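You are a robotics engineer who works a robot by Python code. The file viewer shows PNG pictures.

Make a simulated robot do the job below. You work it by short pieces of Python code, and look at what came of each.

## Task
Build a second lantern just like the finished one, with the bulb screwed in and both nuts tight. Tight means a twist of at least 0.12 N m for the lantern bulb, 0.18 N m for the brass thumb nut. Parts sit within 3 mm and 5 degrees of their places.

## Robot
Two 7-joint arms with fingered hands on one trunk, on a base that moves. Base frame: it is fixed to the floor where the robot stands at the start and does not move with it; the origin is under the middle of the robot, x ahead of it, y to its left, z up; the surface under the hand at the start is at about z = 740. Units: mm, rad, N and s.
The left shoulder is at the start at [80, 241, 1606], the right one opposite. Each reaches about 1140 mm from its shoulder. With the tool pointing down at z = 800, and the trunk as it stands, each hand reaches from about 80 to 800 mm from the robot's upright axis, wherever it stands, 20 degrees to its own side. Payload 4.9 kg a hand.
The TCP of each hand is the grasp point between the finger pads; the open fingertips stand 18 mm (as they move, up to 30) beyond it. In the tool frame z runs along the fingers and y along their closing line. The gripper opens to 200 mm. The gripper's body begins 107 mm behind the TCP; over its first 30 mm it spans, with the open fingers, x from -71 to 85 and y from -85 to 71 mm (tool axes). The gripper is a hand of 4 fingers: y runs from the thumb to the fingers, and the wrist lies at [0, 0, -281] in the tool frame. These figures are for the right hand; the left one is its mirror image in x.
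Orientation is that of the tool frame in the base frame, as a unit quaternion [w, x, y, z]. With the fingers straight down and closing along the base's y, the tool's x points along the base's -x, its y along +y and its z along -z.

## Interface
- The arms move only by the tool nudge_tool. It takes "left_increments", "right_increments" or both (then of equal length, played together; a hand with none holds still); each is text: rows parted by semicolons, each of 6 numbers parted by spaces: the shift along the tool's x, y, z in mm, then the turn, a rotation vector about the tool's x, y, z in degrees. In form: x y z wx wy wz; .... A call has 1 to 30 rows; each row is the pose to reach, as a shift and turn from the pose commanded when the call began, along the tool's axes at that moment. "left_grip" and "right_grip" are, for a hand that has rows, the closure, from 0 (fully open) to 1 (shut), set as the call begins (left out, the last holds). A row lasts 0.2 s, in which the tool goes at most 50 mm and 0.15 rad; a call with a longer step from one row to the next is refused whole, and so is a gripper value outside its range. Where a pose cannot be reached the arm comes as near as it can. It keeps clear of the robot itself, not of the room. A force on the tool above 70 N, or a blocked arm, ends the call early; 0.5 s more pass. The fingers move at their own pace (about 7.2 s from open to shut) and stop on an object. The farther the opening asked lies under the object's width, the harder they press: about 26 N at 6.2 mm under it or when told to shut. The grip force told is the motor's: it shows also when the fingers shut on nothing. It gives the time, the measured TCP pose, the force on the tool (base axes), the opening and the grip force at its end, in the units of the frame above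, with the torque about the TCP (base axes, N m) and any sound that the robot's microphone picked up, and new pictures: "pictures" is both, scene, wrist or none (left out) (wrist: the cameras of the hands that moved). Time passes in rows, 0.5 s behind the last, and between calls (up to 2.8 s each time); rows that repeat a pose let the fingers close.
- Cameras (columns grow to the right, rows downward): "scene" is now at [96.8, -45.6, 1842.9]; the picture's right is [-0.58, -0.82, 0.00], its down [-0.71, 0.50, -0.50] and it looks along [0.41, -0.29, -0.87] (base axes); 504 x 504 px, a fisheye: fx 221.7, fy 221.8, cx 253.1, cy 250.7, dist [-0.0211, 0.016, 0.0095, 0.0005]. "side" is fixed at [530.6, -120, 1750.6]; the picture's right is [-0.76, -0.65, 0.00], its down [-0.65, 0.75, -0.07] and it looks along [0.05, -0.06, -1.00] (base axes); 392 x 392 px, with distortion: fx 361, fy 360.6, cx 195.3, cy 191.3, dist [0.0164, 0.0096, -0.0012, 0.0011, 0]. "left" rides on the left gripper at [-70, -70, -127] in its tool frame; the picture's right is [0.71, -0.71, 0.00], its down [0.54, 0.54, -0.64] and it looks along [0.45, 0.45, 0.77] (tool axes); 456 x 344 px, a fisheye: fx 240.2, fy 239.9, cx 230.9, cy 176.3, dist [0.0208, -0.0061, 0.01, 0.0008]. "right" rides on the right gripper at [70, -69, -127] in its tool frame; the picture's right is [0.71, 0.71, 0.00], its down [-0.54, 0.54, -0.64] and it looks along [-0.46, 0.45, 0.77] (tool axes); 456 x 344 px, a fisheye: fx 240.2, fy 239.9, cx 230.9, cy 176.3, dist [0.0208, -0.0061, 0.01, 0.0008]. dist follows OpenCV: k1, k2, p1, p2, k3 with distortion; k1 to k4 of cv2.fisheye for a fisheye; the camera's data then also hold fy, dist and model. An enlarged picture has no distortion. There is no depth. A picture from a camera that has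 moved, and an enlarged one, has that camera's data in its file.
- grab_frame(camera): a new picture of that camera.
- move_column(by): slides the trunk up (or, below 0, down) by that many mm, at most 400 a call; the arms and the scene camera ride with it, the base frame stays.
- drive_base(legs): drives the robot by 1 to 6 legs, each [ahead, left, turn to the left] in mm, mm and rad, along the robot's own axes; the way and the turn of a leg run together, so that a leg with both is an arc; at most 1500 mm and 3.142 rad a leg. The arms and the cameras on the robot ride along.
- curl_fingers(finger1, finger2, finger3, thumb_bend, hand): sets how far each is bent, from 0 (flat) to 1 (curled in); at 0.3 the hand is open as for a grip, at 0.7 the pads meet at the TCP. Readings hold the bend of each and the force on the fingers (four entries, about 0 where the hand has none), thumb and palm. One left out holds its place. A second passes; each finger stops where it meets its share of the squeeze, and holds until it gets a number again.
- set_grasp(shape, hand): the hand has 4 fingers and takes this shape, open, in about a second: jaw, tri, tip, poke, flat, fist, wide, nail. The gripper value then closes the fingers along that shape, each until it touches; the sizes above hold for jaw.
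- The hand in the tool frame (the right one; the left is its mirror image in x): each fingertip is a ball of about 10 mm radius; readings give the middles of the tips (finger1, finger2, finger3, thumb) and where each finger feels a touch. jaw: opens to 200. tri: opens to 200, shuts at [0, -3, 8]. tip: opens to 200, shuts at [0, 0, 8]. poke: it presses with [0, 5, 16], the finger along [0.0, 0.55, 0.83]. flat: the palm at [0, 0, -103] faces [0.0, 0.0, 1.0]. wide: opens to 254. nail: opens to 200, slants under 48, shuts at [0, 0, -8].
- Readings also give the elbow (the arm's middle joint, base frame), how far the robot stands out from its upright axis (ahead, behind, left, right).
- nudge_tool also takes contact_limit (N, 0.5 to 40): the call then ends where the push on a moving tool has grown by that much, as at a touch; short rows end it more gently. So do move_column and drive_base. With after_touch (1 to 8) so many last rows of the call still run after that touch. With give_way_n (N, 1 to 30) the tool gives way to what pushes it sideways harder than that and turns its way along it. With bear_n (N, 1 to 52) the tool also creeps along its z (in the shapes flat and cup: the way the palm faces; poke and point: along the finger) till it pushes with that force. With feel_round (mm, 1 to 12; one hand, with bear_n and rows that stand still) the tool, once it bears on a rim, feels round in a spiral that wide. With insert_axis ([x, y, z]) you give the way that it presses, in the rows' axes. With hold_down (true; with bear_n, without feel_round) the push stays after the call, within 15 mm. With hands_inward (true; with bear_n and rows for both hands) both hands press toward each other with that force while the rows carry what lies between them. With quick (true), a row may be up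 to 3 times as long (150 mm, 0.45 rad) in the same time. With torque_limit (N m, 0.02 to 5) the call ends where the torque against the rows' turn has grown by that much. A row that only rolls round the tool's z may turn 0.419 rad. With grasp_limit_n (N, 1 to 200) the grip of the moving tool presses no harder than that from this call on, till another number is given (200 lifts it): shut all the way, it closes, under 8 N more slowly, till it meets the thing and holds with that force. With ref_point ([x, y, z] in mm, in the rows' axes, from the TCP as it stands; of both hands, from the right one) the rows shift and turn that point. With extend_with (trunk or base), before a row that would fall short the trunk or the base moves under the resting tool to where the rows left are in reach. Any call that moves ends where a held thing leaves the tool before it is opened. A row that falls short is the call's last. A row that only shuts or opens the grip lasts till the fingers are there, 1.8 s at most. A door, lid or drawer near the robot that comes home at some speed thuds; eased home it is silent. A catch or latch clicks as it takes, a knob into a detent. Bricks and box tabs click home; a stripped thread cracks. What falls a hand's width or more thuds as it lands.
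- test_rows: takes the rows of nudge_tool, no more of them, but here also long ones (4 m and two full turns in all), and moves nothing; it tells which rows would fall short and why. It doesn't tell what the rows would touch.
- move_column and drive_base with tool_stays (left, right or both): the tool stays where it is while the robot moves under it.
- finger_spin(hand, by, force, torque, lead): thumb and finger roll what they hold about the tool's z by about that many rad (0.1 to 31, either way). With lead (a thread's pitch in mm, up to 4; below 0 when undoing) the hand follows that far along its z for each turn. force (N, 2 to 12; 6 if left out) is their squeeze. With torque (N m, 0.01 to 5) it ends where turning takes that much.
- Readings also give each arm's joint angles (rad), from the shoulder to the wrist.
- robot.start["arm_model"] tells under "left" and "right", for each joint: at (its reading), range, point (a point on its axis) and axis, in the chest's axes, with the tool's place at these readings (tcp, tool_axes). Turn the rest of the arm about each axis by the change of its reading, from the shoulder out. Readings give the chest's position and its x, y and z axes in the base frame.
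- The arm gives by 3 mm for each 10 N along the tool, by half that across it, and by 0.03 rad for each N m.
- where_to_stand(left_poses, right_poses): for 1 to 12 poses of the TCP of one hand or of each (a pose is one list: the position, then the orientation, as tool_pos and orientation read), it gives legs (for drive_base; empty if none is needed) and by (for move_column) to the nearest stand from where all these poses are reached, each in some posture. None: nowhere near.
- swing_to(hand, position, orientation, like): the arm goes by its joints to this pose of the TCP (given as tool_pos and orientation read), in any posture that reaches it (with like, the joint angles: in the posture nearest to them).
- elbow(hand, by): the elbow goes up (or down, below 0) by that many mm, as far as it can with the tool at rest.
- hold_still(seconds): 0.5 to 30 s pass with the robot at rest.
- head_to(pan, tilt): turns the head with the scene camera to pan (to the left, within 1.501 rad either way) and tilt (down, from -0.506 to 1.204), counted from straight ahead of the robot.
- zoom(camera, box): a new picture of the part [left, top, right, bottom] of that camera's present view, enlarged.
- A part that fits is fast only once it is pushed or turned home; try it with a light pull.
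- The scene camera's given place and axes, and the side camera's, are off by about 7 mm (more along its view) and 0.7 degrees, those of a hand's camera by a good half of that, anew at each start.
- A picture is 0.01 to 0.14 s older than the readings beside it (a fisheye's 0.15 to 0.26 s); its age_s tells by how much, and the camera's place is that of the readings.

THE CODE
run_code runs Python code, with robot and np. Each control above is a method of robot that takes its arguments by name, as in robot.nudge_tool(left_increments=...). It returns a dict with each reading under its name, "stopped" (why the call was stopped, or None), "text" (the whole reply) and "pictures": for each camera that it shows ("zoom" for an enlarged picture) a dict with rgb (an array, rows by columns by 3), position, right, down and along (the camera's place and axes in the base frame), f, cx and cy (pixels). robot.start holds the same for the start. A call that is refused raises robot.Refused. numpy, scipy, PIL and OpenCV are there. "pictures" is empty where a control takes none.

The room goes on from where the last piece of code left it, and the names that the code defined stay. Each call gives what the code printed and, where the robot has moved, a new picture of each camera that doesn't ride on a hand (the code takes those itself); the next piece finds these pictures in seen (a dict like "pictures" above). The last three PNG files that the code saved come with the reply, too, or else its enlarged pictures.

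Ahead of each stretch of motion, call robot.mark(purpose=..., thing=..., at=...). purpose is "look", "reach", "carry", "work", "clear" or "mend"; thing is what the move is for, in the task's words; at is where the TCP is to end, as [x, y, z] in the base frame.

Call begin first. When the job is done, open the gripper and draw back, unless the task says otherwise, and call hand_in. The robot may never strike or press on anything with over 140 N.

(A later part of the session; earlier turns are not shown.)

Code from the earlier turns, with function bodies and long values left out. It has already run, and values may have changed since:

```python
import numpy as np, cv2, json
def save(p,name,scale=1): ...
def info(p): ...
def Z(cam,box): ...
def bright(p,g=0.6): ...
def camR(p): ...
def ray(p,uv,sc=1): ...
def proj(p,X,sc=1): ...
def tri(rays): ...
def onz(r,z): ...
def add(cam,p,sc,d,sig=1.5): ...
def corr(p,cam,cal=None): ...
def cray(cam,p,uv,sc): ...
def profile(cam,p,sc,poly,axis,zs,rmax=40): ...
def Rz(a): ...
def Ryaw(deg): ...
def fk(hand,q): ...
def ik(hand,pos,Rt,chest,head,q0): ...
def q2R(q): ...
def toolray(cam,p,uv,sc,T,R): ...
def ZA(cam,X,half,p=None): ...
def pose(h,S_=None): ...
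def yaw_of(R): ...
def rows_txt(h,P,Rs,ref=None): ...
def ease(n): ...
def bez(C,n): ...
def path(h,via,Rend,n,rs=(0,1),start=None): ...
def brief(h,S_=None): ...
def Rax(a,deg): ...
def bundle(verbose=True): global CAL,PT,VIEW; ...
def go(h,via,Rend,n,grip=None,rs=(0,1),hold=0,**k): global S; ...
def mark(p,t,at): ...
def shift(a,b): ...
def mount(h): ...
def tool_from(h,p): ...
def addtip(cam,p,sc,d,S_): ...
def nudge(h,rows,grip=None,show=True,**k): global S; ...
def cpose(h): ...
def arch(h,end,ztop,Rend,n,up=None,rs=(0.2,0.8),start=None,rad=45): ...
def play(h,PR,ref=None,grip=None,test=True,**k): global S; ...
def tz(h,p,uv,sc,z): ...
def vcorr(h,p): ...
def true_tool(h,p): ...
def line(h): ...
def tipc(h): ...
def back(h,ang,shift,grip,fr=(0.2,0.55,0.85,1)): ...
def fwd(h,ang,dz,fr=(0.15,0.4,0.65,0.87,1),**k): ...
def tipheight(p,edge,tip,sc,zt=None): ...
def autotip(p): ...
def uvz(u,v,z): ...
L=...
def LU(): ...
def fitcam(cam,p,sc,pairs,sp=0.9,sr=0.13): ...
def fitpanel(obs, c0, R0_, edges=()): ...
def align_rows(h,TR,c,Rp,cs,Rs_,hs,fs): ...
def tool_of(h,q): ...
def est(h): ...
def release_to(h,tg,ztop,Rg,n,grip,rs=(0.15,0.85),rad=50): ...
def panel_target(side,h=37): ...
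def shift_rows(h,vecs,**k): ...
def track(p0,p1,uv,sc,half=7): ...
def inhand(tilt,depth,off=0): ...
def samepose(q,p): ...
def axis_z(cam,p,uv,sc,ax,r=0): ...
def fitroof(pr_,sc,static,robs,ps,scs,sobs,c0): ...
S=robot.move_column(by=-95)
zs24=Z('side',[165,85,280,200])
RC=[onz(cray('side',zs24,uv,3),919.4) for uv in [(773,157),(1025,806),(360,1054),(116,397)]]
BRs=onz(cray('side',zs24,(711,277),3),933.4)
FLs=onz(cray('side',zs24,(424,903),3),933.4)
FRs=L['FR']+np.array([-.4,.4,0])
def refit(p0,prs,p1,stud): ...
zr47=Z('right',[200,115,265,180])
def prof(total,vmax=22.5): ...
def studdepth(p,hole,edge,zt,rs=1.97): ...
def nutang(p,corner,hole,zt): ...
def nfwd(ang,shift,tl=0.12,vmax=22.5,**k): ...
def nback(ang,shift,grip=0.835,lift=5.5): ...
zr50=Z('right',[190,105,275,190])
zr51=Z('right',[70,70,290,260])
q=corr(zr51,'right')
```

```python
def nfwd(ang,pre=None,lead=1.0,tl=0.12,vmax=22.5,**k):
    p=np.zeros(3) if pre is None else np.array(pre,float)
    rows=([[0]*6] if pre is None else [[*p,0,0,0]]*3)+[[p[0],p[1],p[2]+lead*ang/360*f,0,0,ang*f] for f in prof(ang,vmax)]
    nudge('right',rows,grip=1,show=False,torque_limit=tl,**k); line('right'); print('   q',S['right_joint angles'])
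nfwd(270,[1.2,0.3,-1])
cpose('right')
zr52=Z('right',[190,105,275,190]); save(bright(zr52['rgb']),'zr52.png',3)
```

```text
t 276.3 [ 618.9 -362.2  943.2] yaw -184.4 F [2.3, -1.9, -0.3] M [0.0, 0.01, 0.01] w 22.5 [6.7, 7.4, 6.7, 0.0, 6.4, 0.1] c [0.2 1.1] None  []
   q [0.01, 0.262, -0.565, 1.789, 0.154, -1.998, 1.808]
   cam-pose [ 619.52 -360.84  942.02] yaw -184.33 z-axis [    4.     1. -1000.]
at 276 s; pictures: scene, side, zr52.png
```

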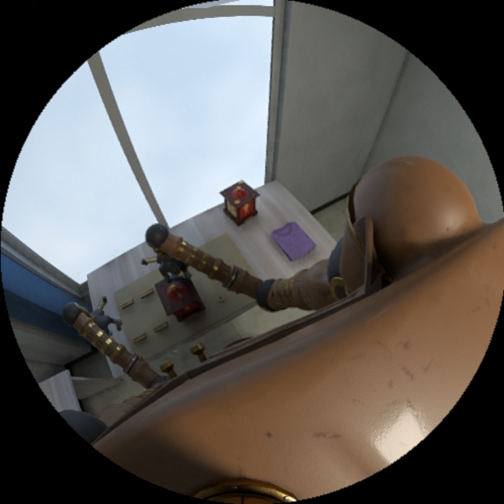

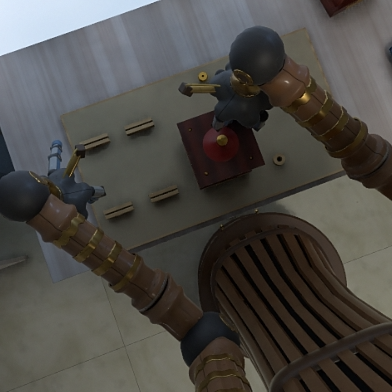

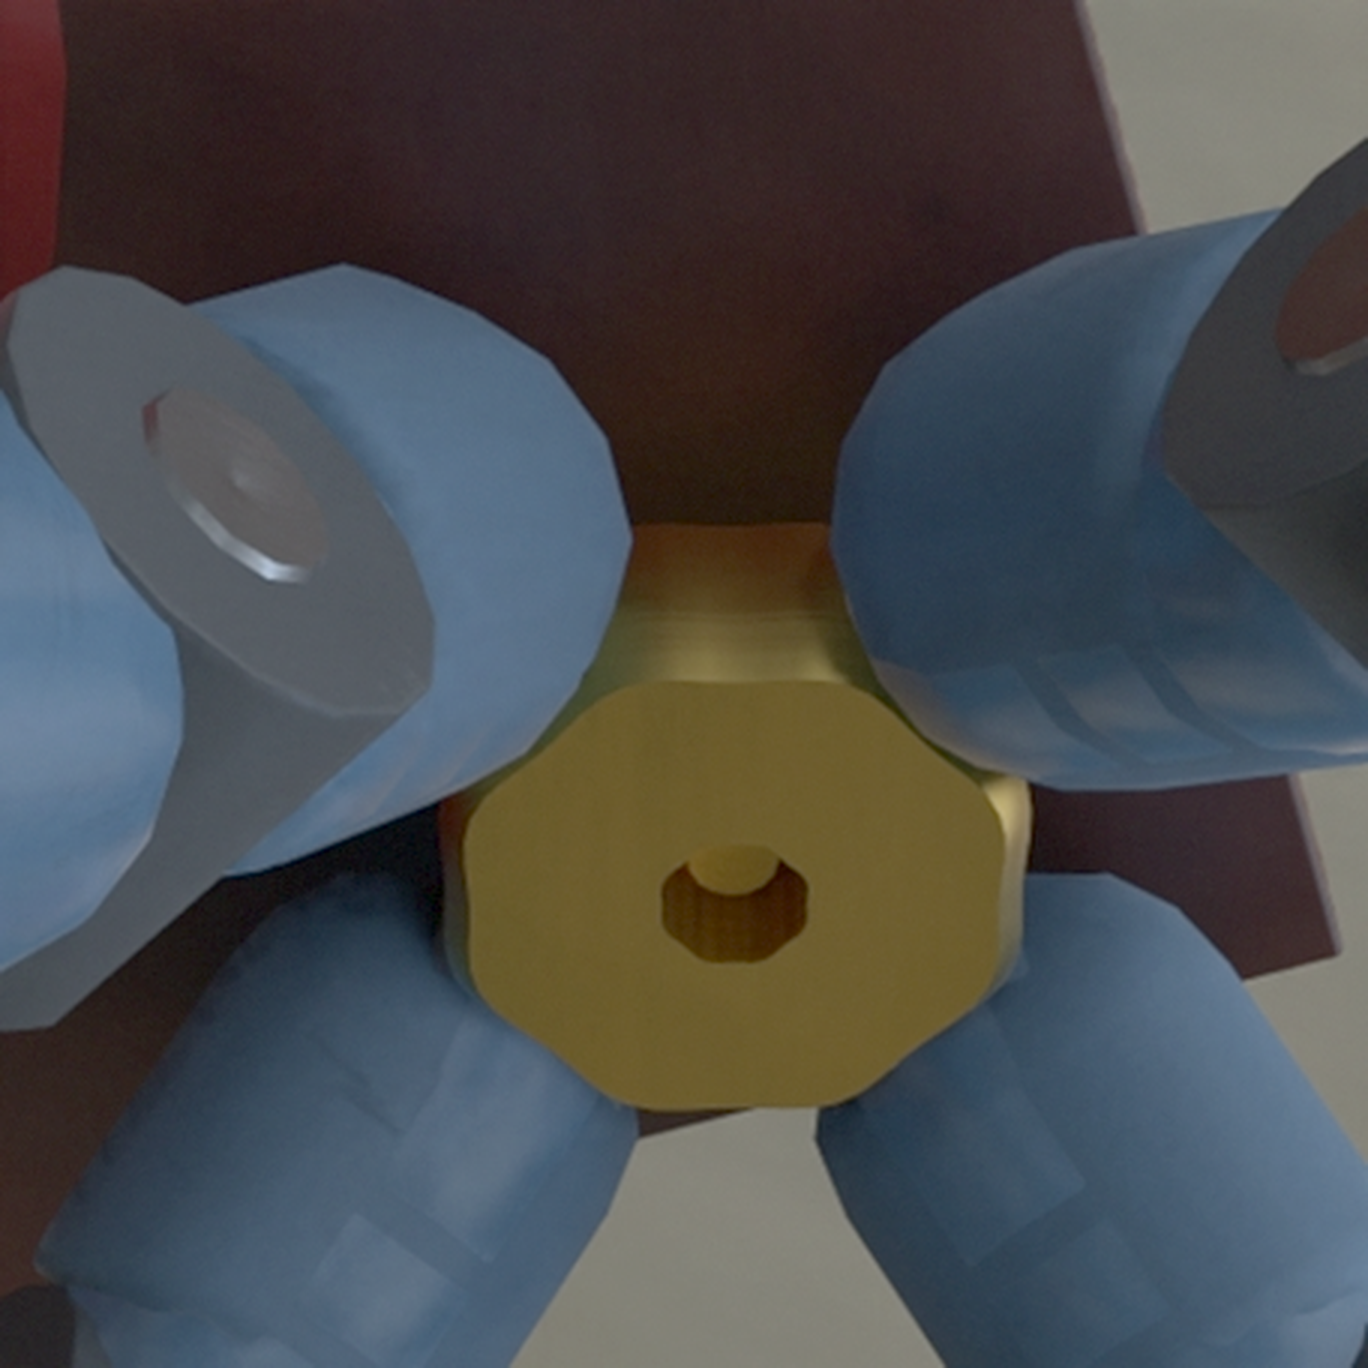

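```python
studdepth(zr52,(735,904),(733,895),3.3)
nback(270,[0.3,0.5,-0.7])
nfwd(270,tl=0.1)
cpose('right')
zr53=Z('right',[190,105,275,190]); save(bright(zr53['rgb']),'zr53.png',3)
zl53=ZA('left',BRs-[0,0,7],25); save(bright(zl53['rgb']),'zl53.png',2)
```

```text
centre [-0.04  0.56  3.3 ] stud top under nut top 3.3
t 280.3 [ 621.1 -362.4  943.5] yaw 86.4 F [0.7, 0.1, 0.3] M [0.01, 0.01, -0.03] w 33.9 [0.1, 0.0, 0.1, 0.0, 0.0, 0.0] c [-0.2  0.1] None  []
   q [0.55, 0.784, -1.578, 1.787, 0.784, -1.712, -2.346]
t 284.4 [ 620.6 -360.1  942.1] yaw -184.4 F [0.8, -1.2, 0.4] M [-0.04, 0.03, 0.03] w 23.3 [6.7, 6.5, 5.2, 0.0, 3.9, 0.1] c [-0.1  0.8] None  []
   q [0.003, 0.267, -0.564, 1.782, 0.154, -1.998, 1.808]
   cam-pose [ 621.01 -360.44  941.14] yaw -184.28 z-axis [    2.    -0. -1000.]
Traceback (most recent call last):
  File "code91", line 6, in <module>
    zl53=ZA('left',BRs-[0,0,7],25); save(bright(zl53['rgb']),'zl53.png',2)
  File "code10", line 10, in ZA
    return Z(cam,[u-hu,v-hv,u+hu,v+hv])
  File "code3", line 1, in Z
    def Z(cam,box): return robot.zoom(camera=cam,box=[float(b) for b in box])['pictures']['zoom']
                           ~~~~~~~~~~^^^^^^^^^^^^^^^^^^^^^^^^^^^^^^^^^^^^^^^^
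Refused: the op, or a key or number that it needs
at 284 s; pictures: scene, side, zr53.png
```

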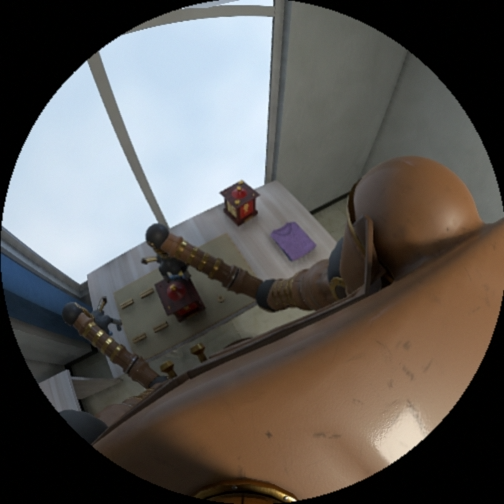

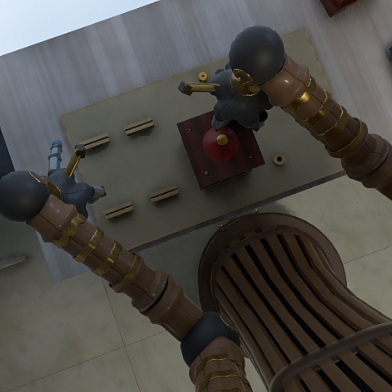

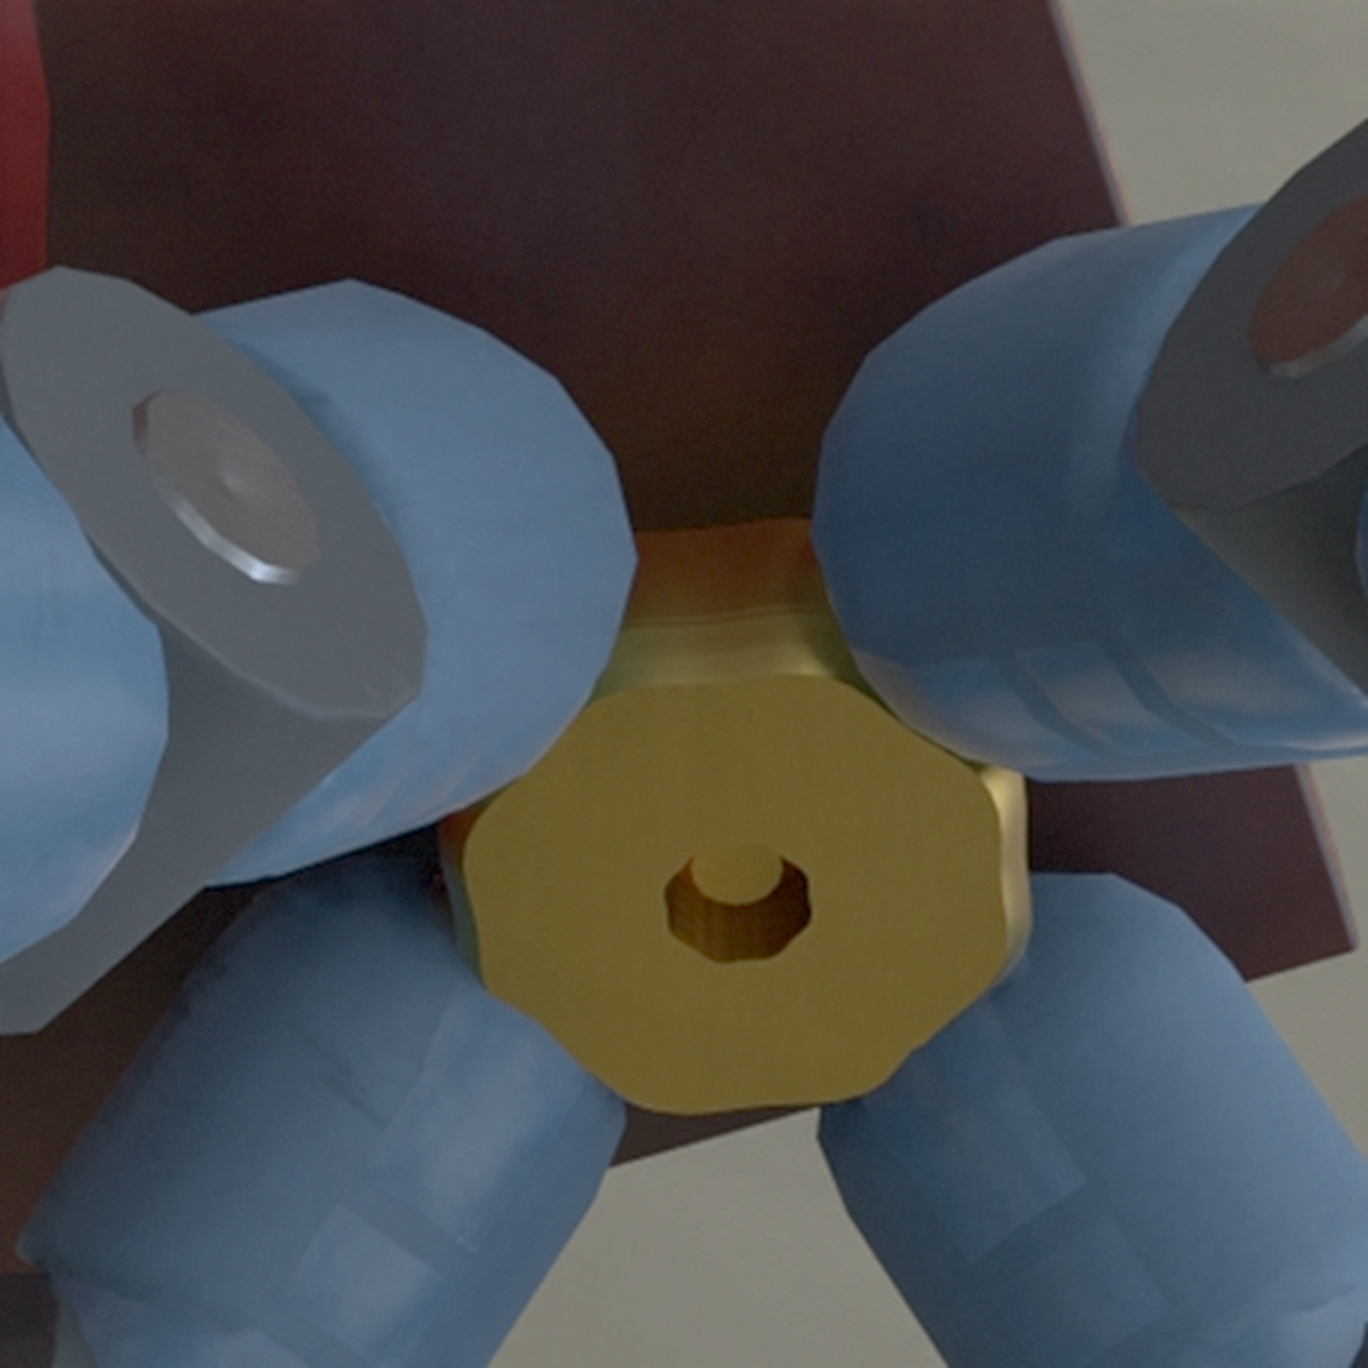

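```python
studdepth(zr53,(738,903),(736,905),3.3)
nback(275,[0,0.3,-0.8])
nfwd(275,tl=0.1,vmax=18)
cpose('right')
zr54=Z('right',[190,105,275,190]); save(bright(zr54['rgb']),'zr54.png',3)
```

```text
centre [0.1  0.61 3.3 ] stud top under nut top 2.5
t 288.6 [ 620.5 -362.1  945.3] yaw -268.5 F [0.4, 0.5, 0.2] M [-0.02, -0.03, 0.02] w 31.7 [0.0, 0.0, 0.0, 0.1, 0.1, 0.1] c [0.  0.4] None  []
   q [0.546, 0.803, -1.588, 1.784, 0.805, -1.707, -2.421]
t 293.2 [ 620.3 -361.7  941.7] yaw -184.4 F [2.7, 0.1, 0.1] M [0.0, -0.04, 0.03] w 21.1 [8.4, 8.1, 6.5, 0.0, 8.0, 0.0] c [-0.  0.] None  []
   q [0.003, 0.265, -0.557, 1.785, 0.154, -2.0, 1.805]
   cam-pose [ 620.83 -362.13  943.75] yaw -184.21 z-axis [    4.     1. -1000.]
at 293 s; pictures: scene, side, zr54.png
```

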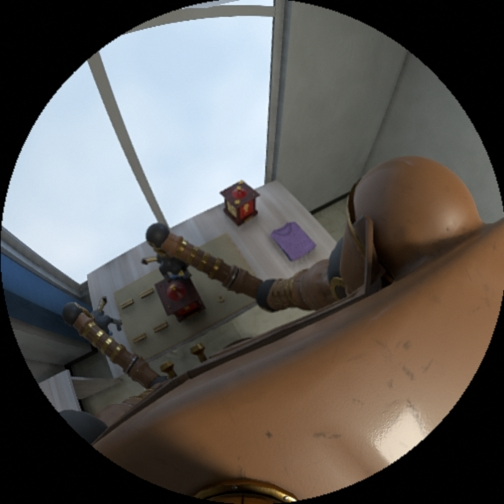

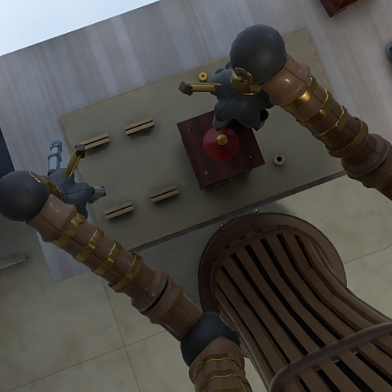

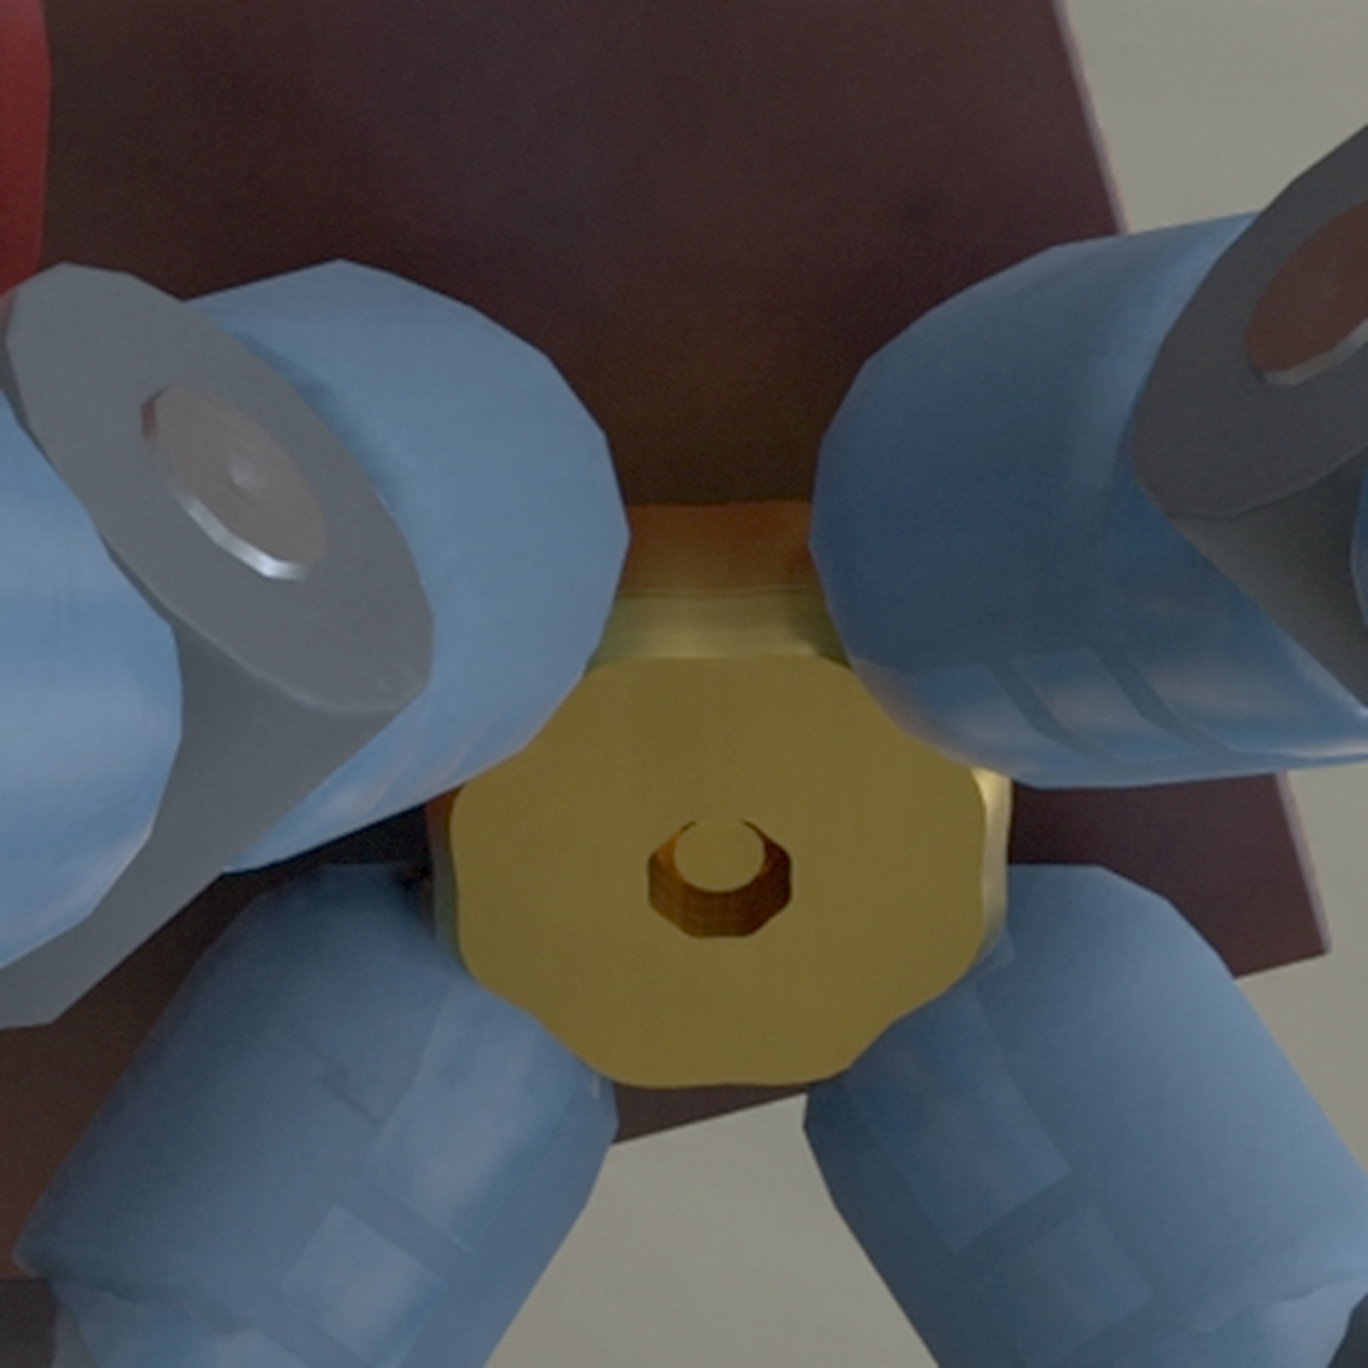

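```python
studdepth(zr54,(720,878),(718,892),5.5)
mark('work','brass thumb nut',[620.4,-361.4,939.5])
nback(270,[0.3,0,2.3],lift=5)
cpose('right')
nfwd(260,tl=0.08,vmax=10.2,grasp_limit_n=10)
cpose('right')
zr55=Z('right',[190,105,275,190]); save(bright(zr55['rgb']),'zr55.png',3)
```

```text
centre [-0.62  0.26  5.5 ] stud top under nut top 1.6
t 297.4 [ 621.1 -363.   942.1] yaw 86.0 F [0.1, -0.4, 0.6] M [0.02, -0.02, -0.01] w 32.9 [0.1, 0.0, 0.2, 0.0, 0.0, 0.0] c [ 0.5 -0.1] None  []
   q [0.55, 0.773, -1.567, 1.78, 0.778, -1.721, -2.353]
   cam-pose [ 619.86 -362.59  940.86] yaw 86.13 z-axis [    2.    -3. -1000.]
t 304.8 [ 621.2 -363.   941.7] yaw -174.6 F [0.2, -0.6, 0.6] M [-0.01, 0.02, 0.06] w 20.1 [7.2, 10.4, 10.1, 0.0, 12.0, 0.1] c [0.1 0.5] stopped in row 29 (right hand): the torque grew by the amount asked; the commanded pose is now the measured one  ['stopped in row 29 (right hand): the torque grew by the amount asked; the commanded pose is now the measured one']
   q [0.016, 0.271, -0.574, 1.777, 0.162, -2.0, 1.641]
   cam-pose [ 620.05 -362.25  940.5 ] yaw -174.54 z-axis [   -4.     0. -1000.]
at 305 s; pictures: scene, side, zr55.png
```

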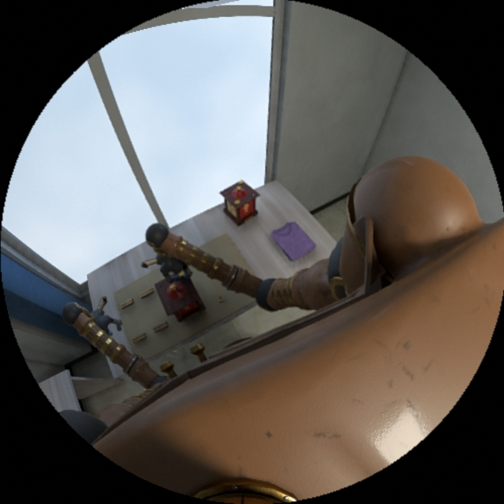

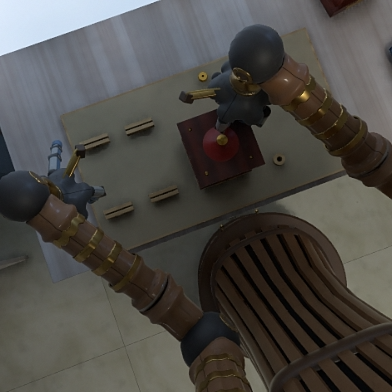

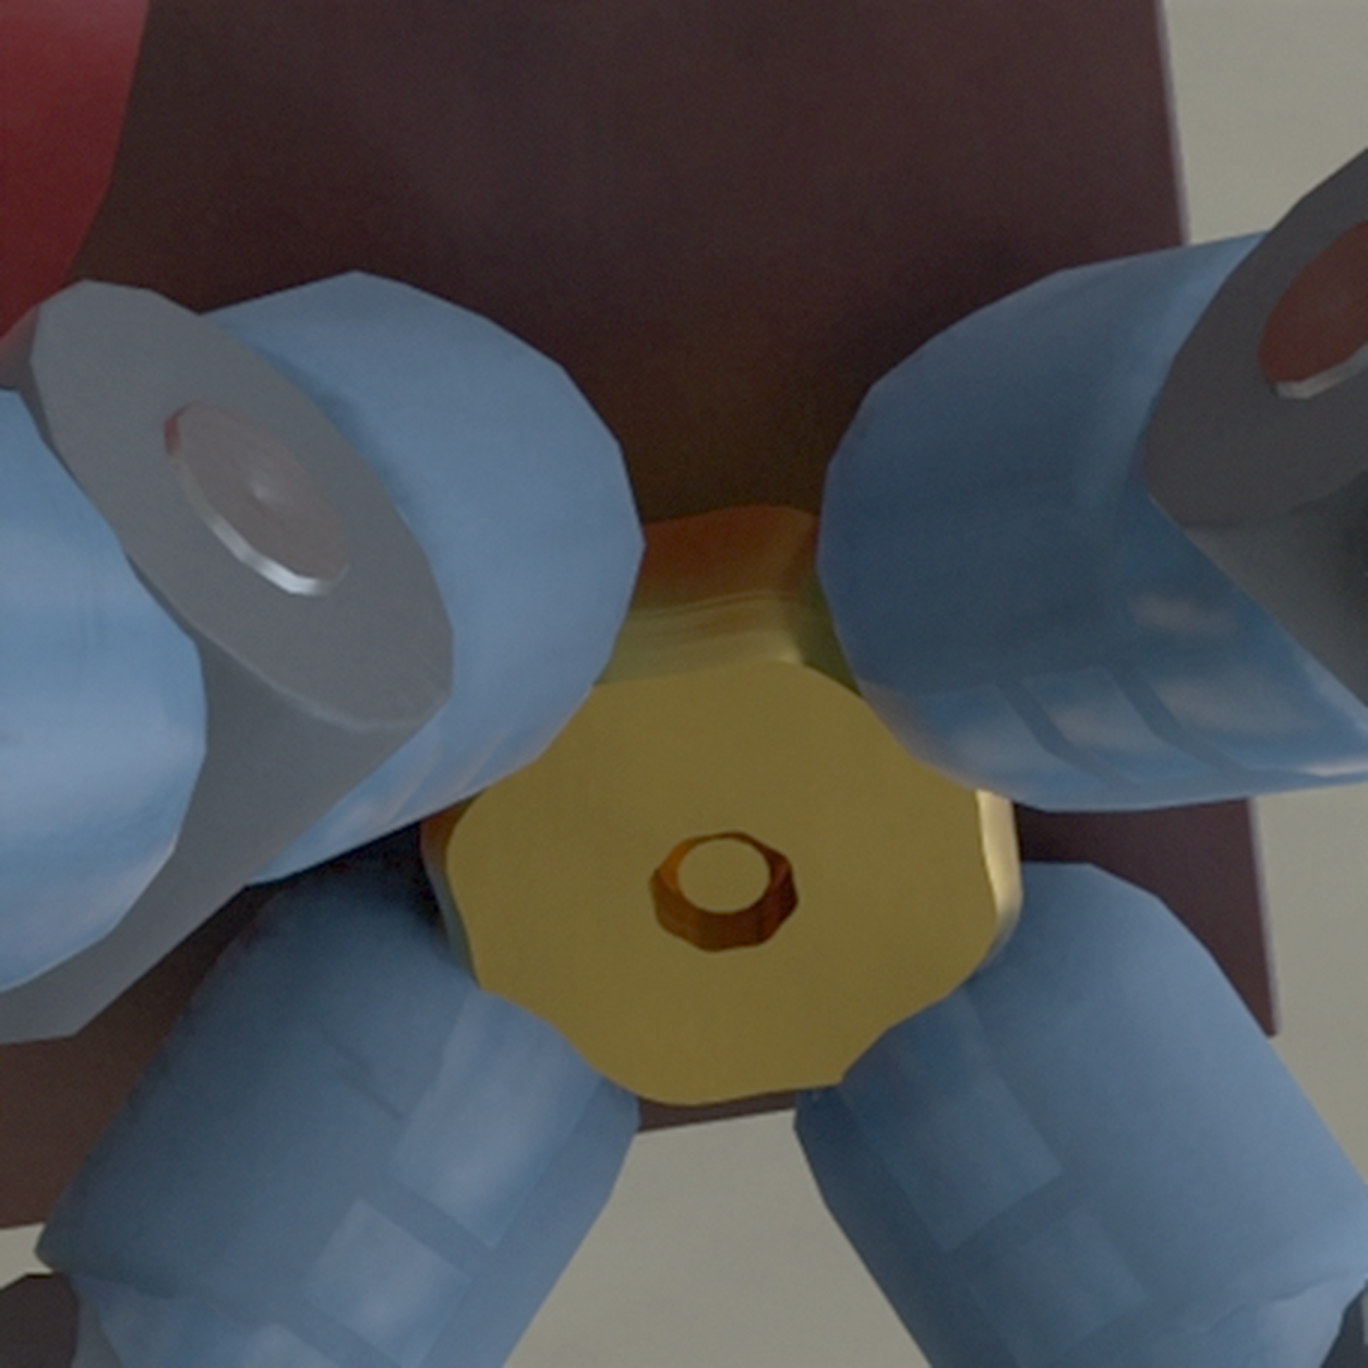

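```python
print(S['right_fingertips'],S['right_touch'])
nudge('right',[[0,0,min(1.2,0.4*(i+1)),0,0,3*(i+1)] for i in range(14)],grip=1,grasp_limit_n=14,torque_limit=0.18)
zr56=Z('right',[190,105,275,190]); save(bright(zr56['rgb']),'zr56.png',3)
```

```text
[[20.3, -0.3, 7.0], [-0.4, 19.6, 8.3], [-20.2, -0.2, 8.3], [-0.2, -18.7, 7.8]] [[12.9, -0.5, 6.8], [0.2, 14.3, 9.0], [-13.2, 1.2, 9.9], [-1.5, -13.1, 10.2]]
t 308.0 stopped: None | pos [ 621.2 -362.9  941.5] yaw -216.5 z-axis [    6.    -2. -1000.] | F [1.6, -0.8, 1.8] M [0.1, -0.03, 0.12] | w 20.3 ff 13.8 [11.7, 14.0, 10.4, 0.0, 19.8, 0.1]
   tips [[20.3, -0.3, 7.0], [-0.4, 19.6, 8.3], [-19.2, 0.4, 7.5], [-0.2, -18.7, 7.8]] q [-0.089, 0.251, -0.445, 1.782, 0.117, -1.998, 2.334] chest z 1510.9
   extra {'right_touch': [[12.9, -0.5, 7.1], [1.0, 13.0, 8.5], [-12.2, 1.3, 8.1], [-1.1, -15.5, 12.0]], "right joints allow a turn about the tool's z of": [0.698, -6.283]}
at 308 s; pictures: scene, side, zr56.png
```

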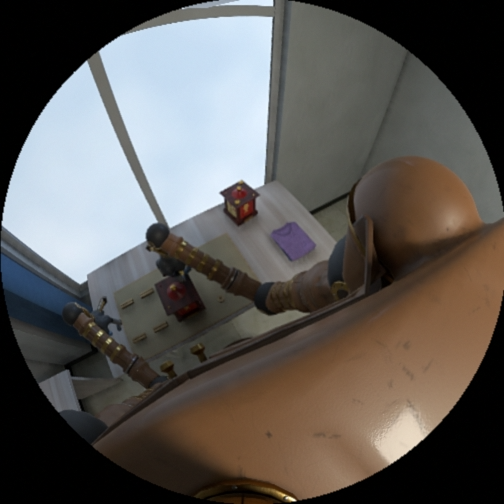

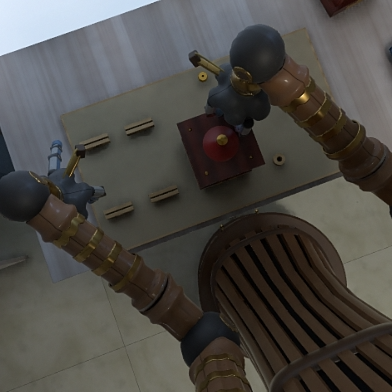

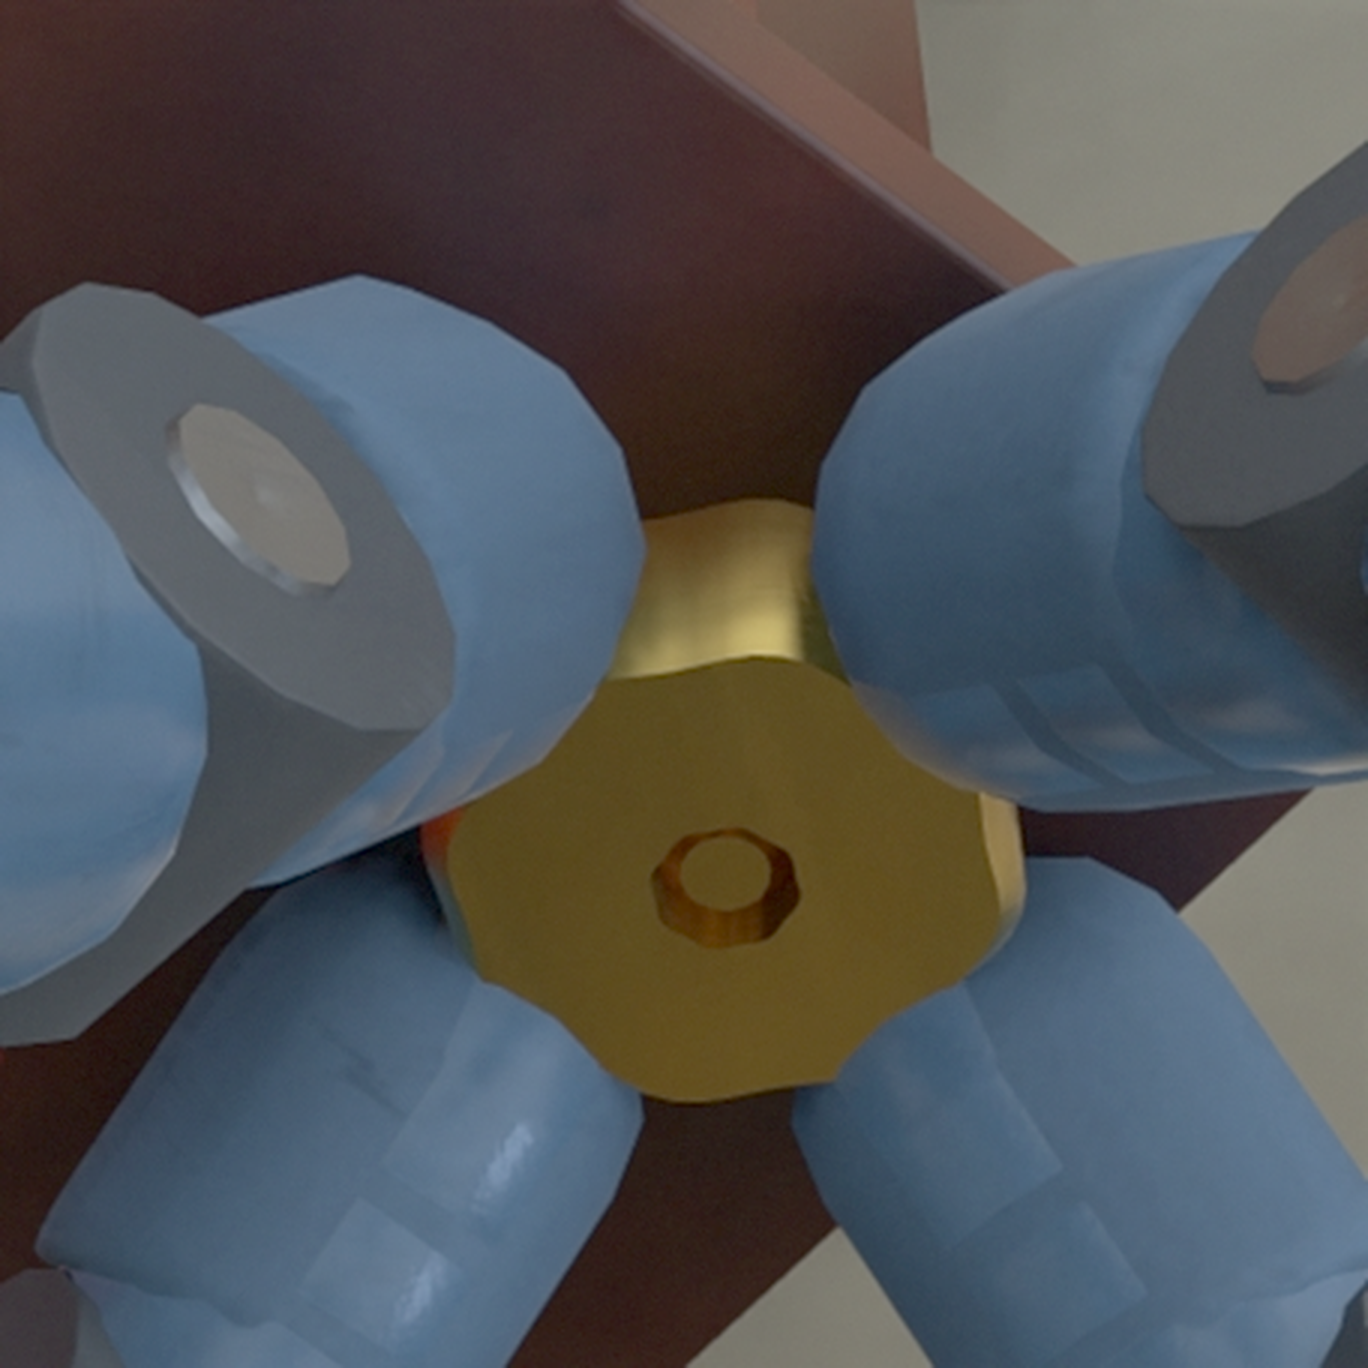

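```python
zs26=Z('side',[165,85,280,200]); save(bright(zs26['rgb']),'zs26.png',3)
for uv in [(424,903),(1025,806),(360,1054),(116,397)]: print(uv,track(zs24,zs26,uv,3))
zr57=Z('right',[20,10,290,260]); save(bright(zr57['rgb']),'zr57.png',3)
q=corr(zr57,'right'); BLs=L['BL']+np.array([-.4,.4,0])
for X in RC+[BRs,FLs,FRs,BLs]: print(np.round(X,1),np.round(proj(q,X,3)))
cpose('right');
```

```text
(424, 903) ((426, 901), 0.91)
(1025, 806) ((1027, 805), 0.99)
(360, 1054) ((362, 1052), 0.89)
(116, 397) ((118, 394), 0.99)
[ 629.6 -396.2  919.4] [1311.  830.]
[ 489.2 -320.1  919.4] [ 966. 1161.]
[ 565.2 -179.   919.4] [398. 939.]
[ 705.6 -255.3  919.4] [517. 257.]
[ 620.4 -361.4  933.4] [1153.  881.]
[ 576.  -212.5  933.4] [488. 959.]
[ 523.6 -309.4  918.1] [ 931. 1089.]
[ 673.  -264.7  918. ] [649. 517.]
   cam-pose [ 619.75 -361.57  939.75] yaw -216.33 z-axis [    3.     2. -1000.]
at 308 s; pictures: zs26.png, zr57.png
```

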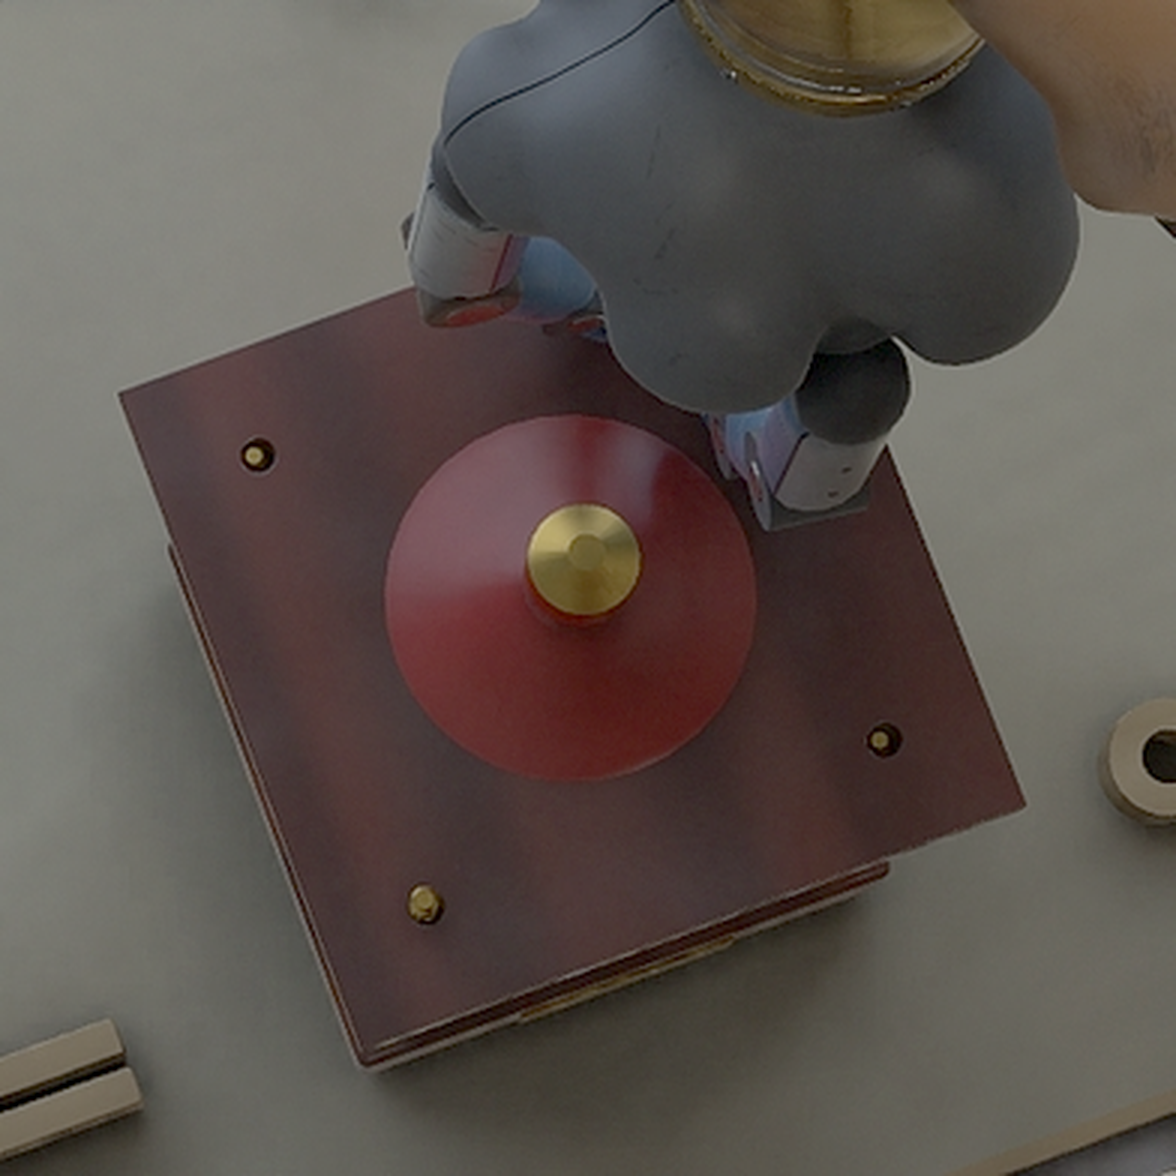

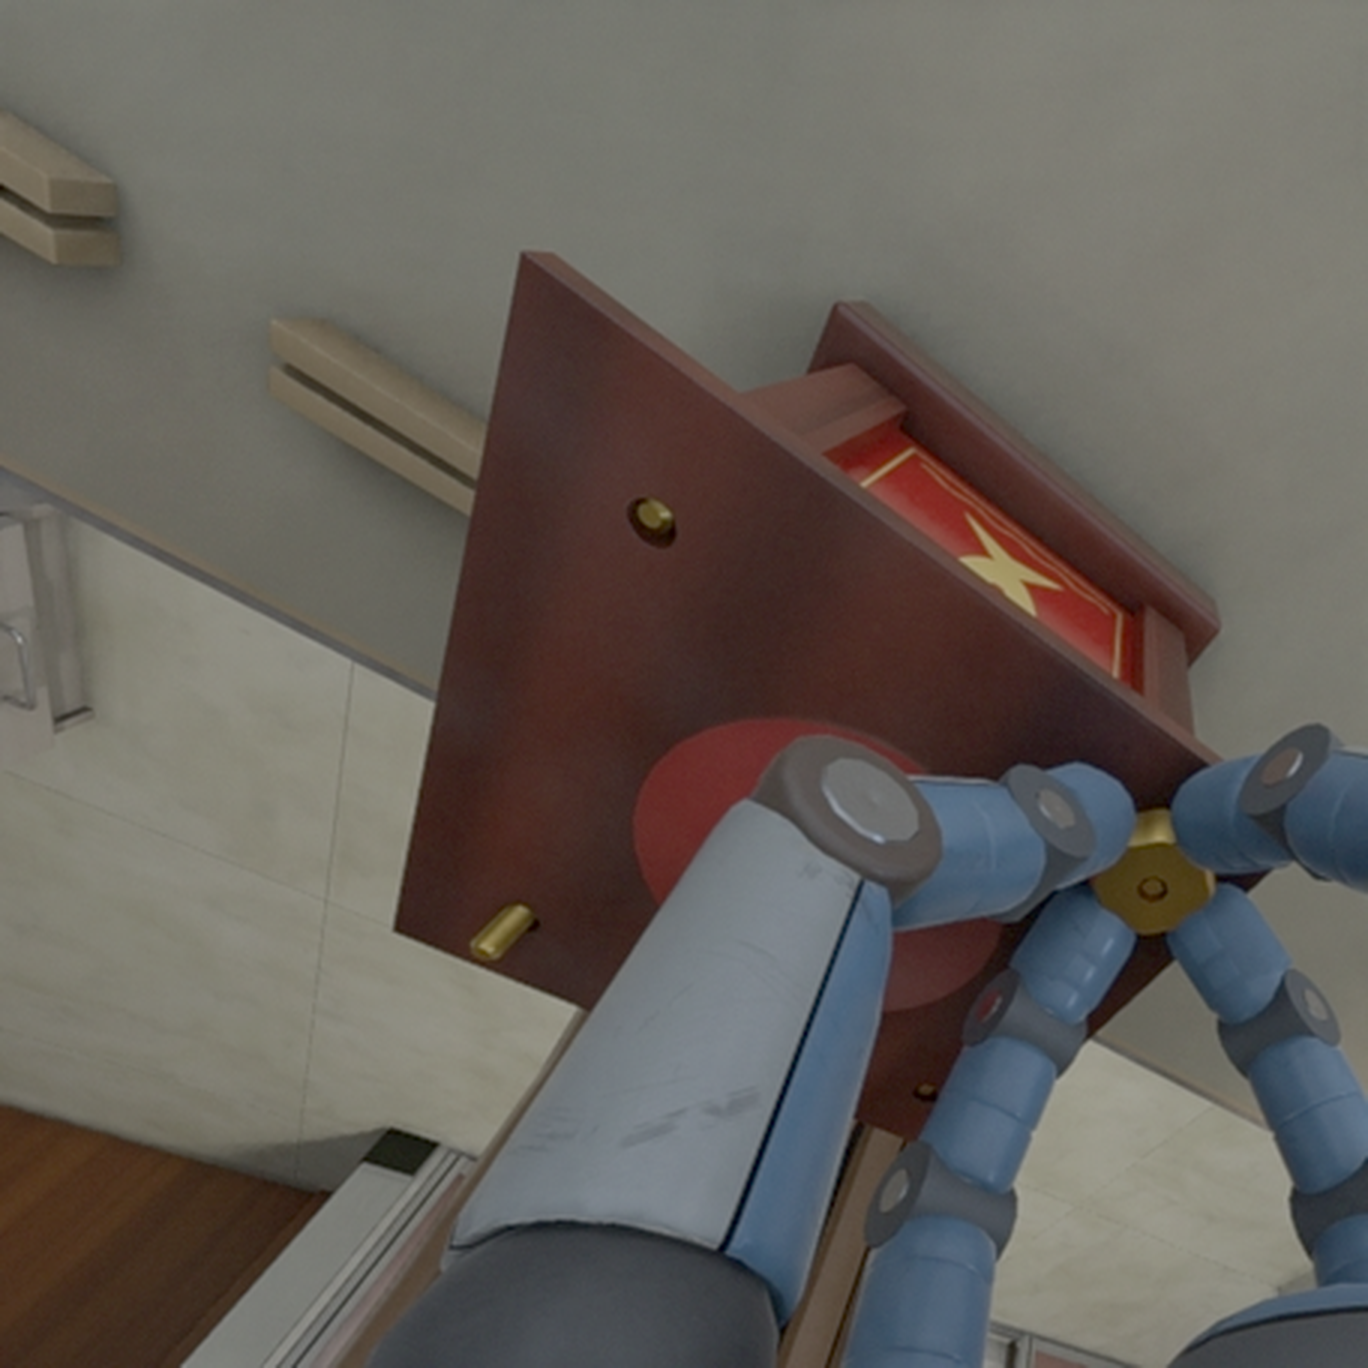

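```python
sh=onz(cray('side',zs26,(426,901),3),933.4)-FLs; print(sh)
q57=fitcam('right',zr57,3,[(RC[3]+sh,(521,253)),(RC[2]+sh,(394,931)),(BRs+sh,(1153,885)),(FLs+sh,(483,954)),(FRs+sh,(925,1088)),(BLs+sh,(648,517))])
T,R=tool_of('right',q57); print(T,yaw_of(R),R[:,2]*1000,R.T@(BRs+sh-T))
for c in [(765,657),(705,1102),(449,865),(1002,915)]: a_,r_=nutang(zr56,c,(726,888),6); print((a_)%45-22.5,r_)
```

```text
[-0.04 -0.63  0.  ]
right view corr [ 0.74 -0.43 -0.08 -0.02  0.18 -0.58] res [0.19 0.63 0.69 0.21 0.54 0.45]
[ 620.28 -362.67  939.56] -215.76737834067006 [   2.34    5.68 -999.98] [-0.29 -0.5   6.16]
-15.272393698958567 12.277666797300839
-18.50936537158526 12.458294165315579
-16.319095855212822 12.39013656051058
-15.28419145966906 12.51752199563363
at 308 s; pictures: none, as the robot has not moved
```

```python
mark('work','brass thumb nut',[620.4,-362,941])
nback(196,[-0.2,-0.3,-2.0],lift=4.5)
cpose('right')
nfwd(190,lead=0.3,tl=0.2,vmax=7.2,grasp_limit_n=12)
print(S['right_fingertips'],S['right_touch'])
cpose('right')
zr58=Z('right',[190,105,275,190]); save(bright(zr58['rgb']),'zr58.png',3)
```

```text
t 311.6 [ 621.5 -360.5  941.9] yaw -20.3 F [0.3, 0.3, -0.5] M [0.02, -0.01, 0.01] w 33.7 [0.1, 0.1, 0.0, 0.1, 0.1, 0.0] c [0.  0.5] None  []
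   q [0.394, 0.412, -1.103, 1.78, 0.394, -1.941, -0.84]
   cam-pose [ 621.57 -361.54  941.26] yaw -20.14 z-axis [    3.     1. -1000.]
t 318.6 [ 618.4 -364.1  940.4] yaw -210.7 F [0.1, -4.4, 0.0] M [-0.09, -0.01, 0.12] w 22.0 [11.1, 14.1, 9.9, 0.0, 8.6, 0.0] c [-0.1 -0.6] None  []
   q [-0.079, 0.253, -0.459, 1.782, 0.12, -2.005, 2.236]
[[19.9, -0.1, 7.9], [0.4, 19.0, 8.4], [-20.0, 0.3, 7.8], [0.5, -20.2, 8.4]] [[11.8, -1.2, 8.7], [0.7, 12.9, 9.6], [-13.0, 1.2, 7.3], [-1.5, -13.6, 8.0]]
   cam-pose [ 618.58 -361.96  940.35] yaw -210.65 z-axis [   -1.    -1. -1000.]
at 319 s; pictures: scene, side, zr58.png
```

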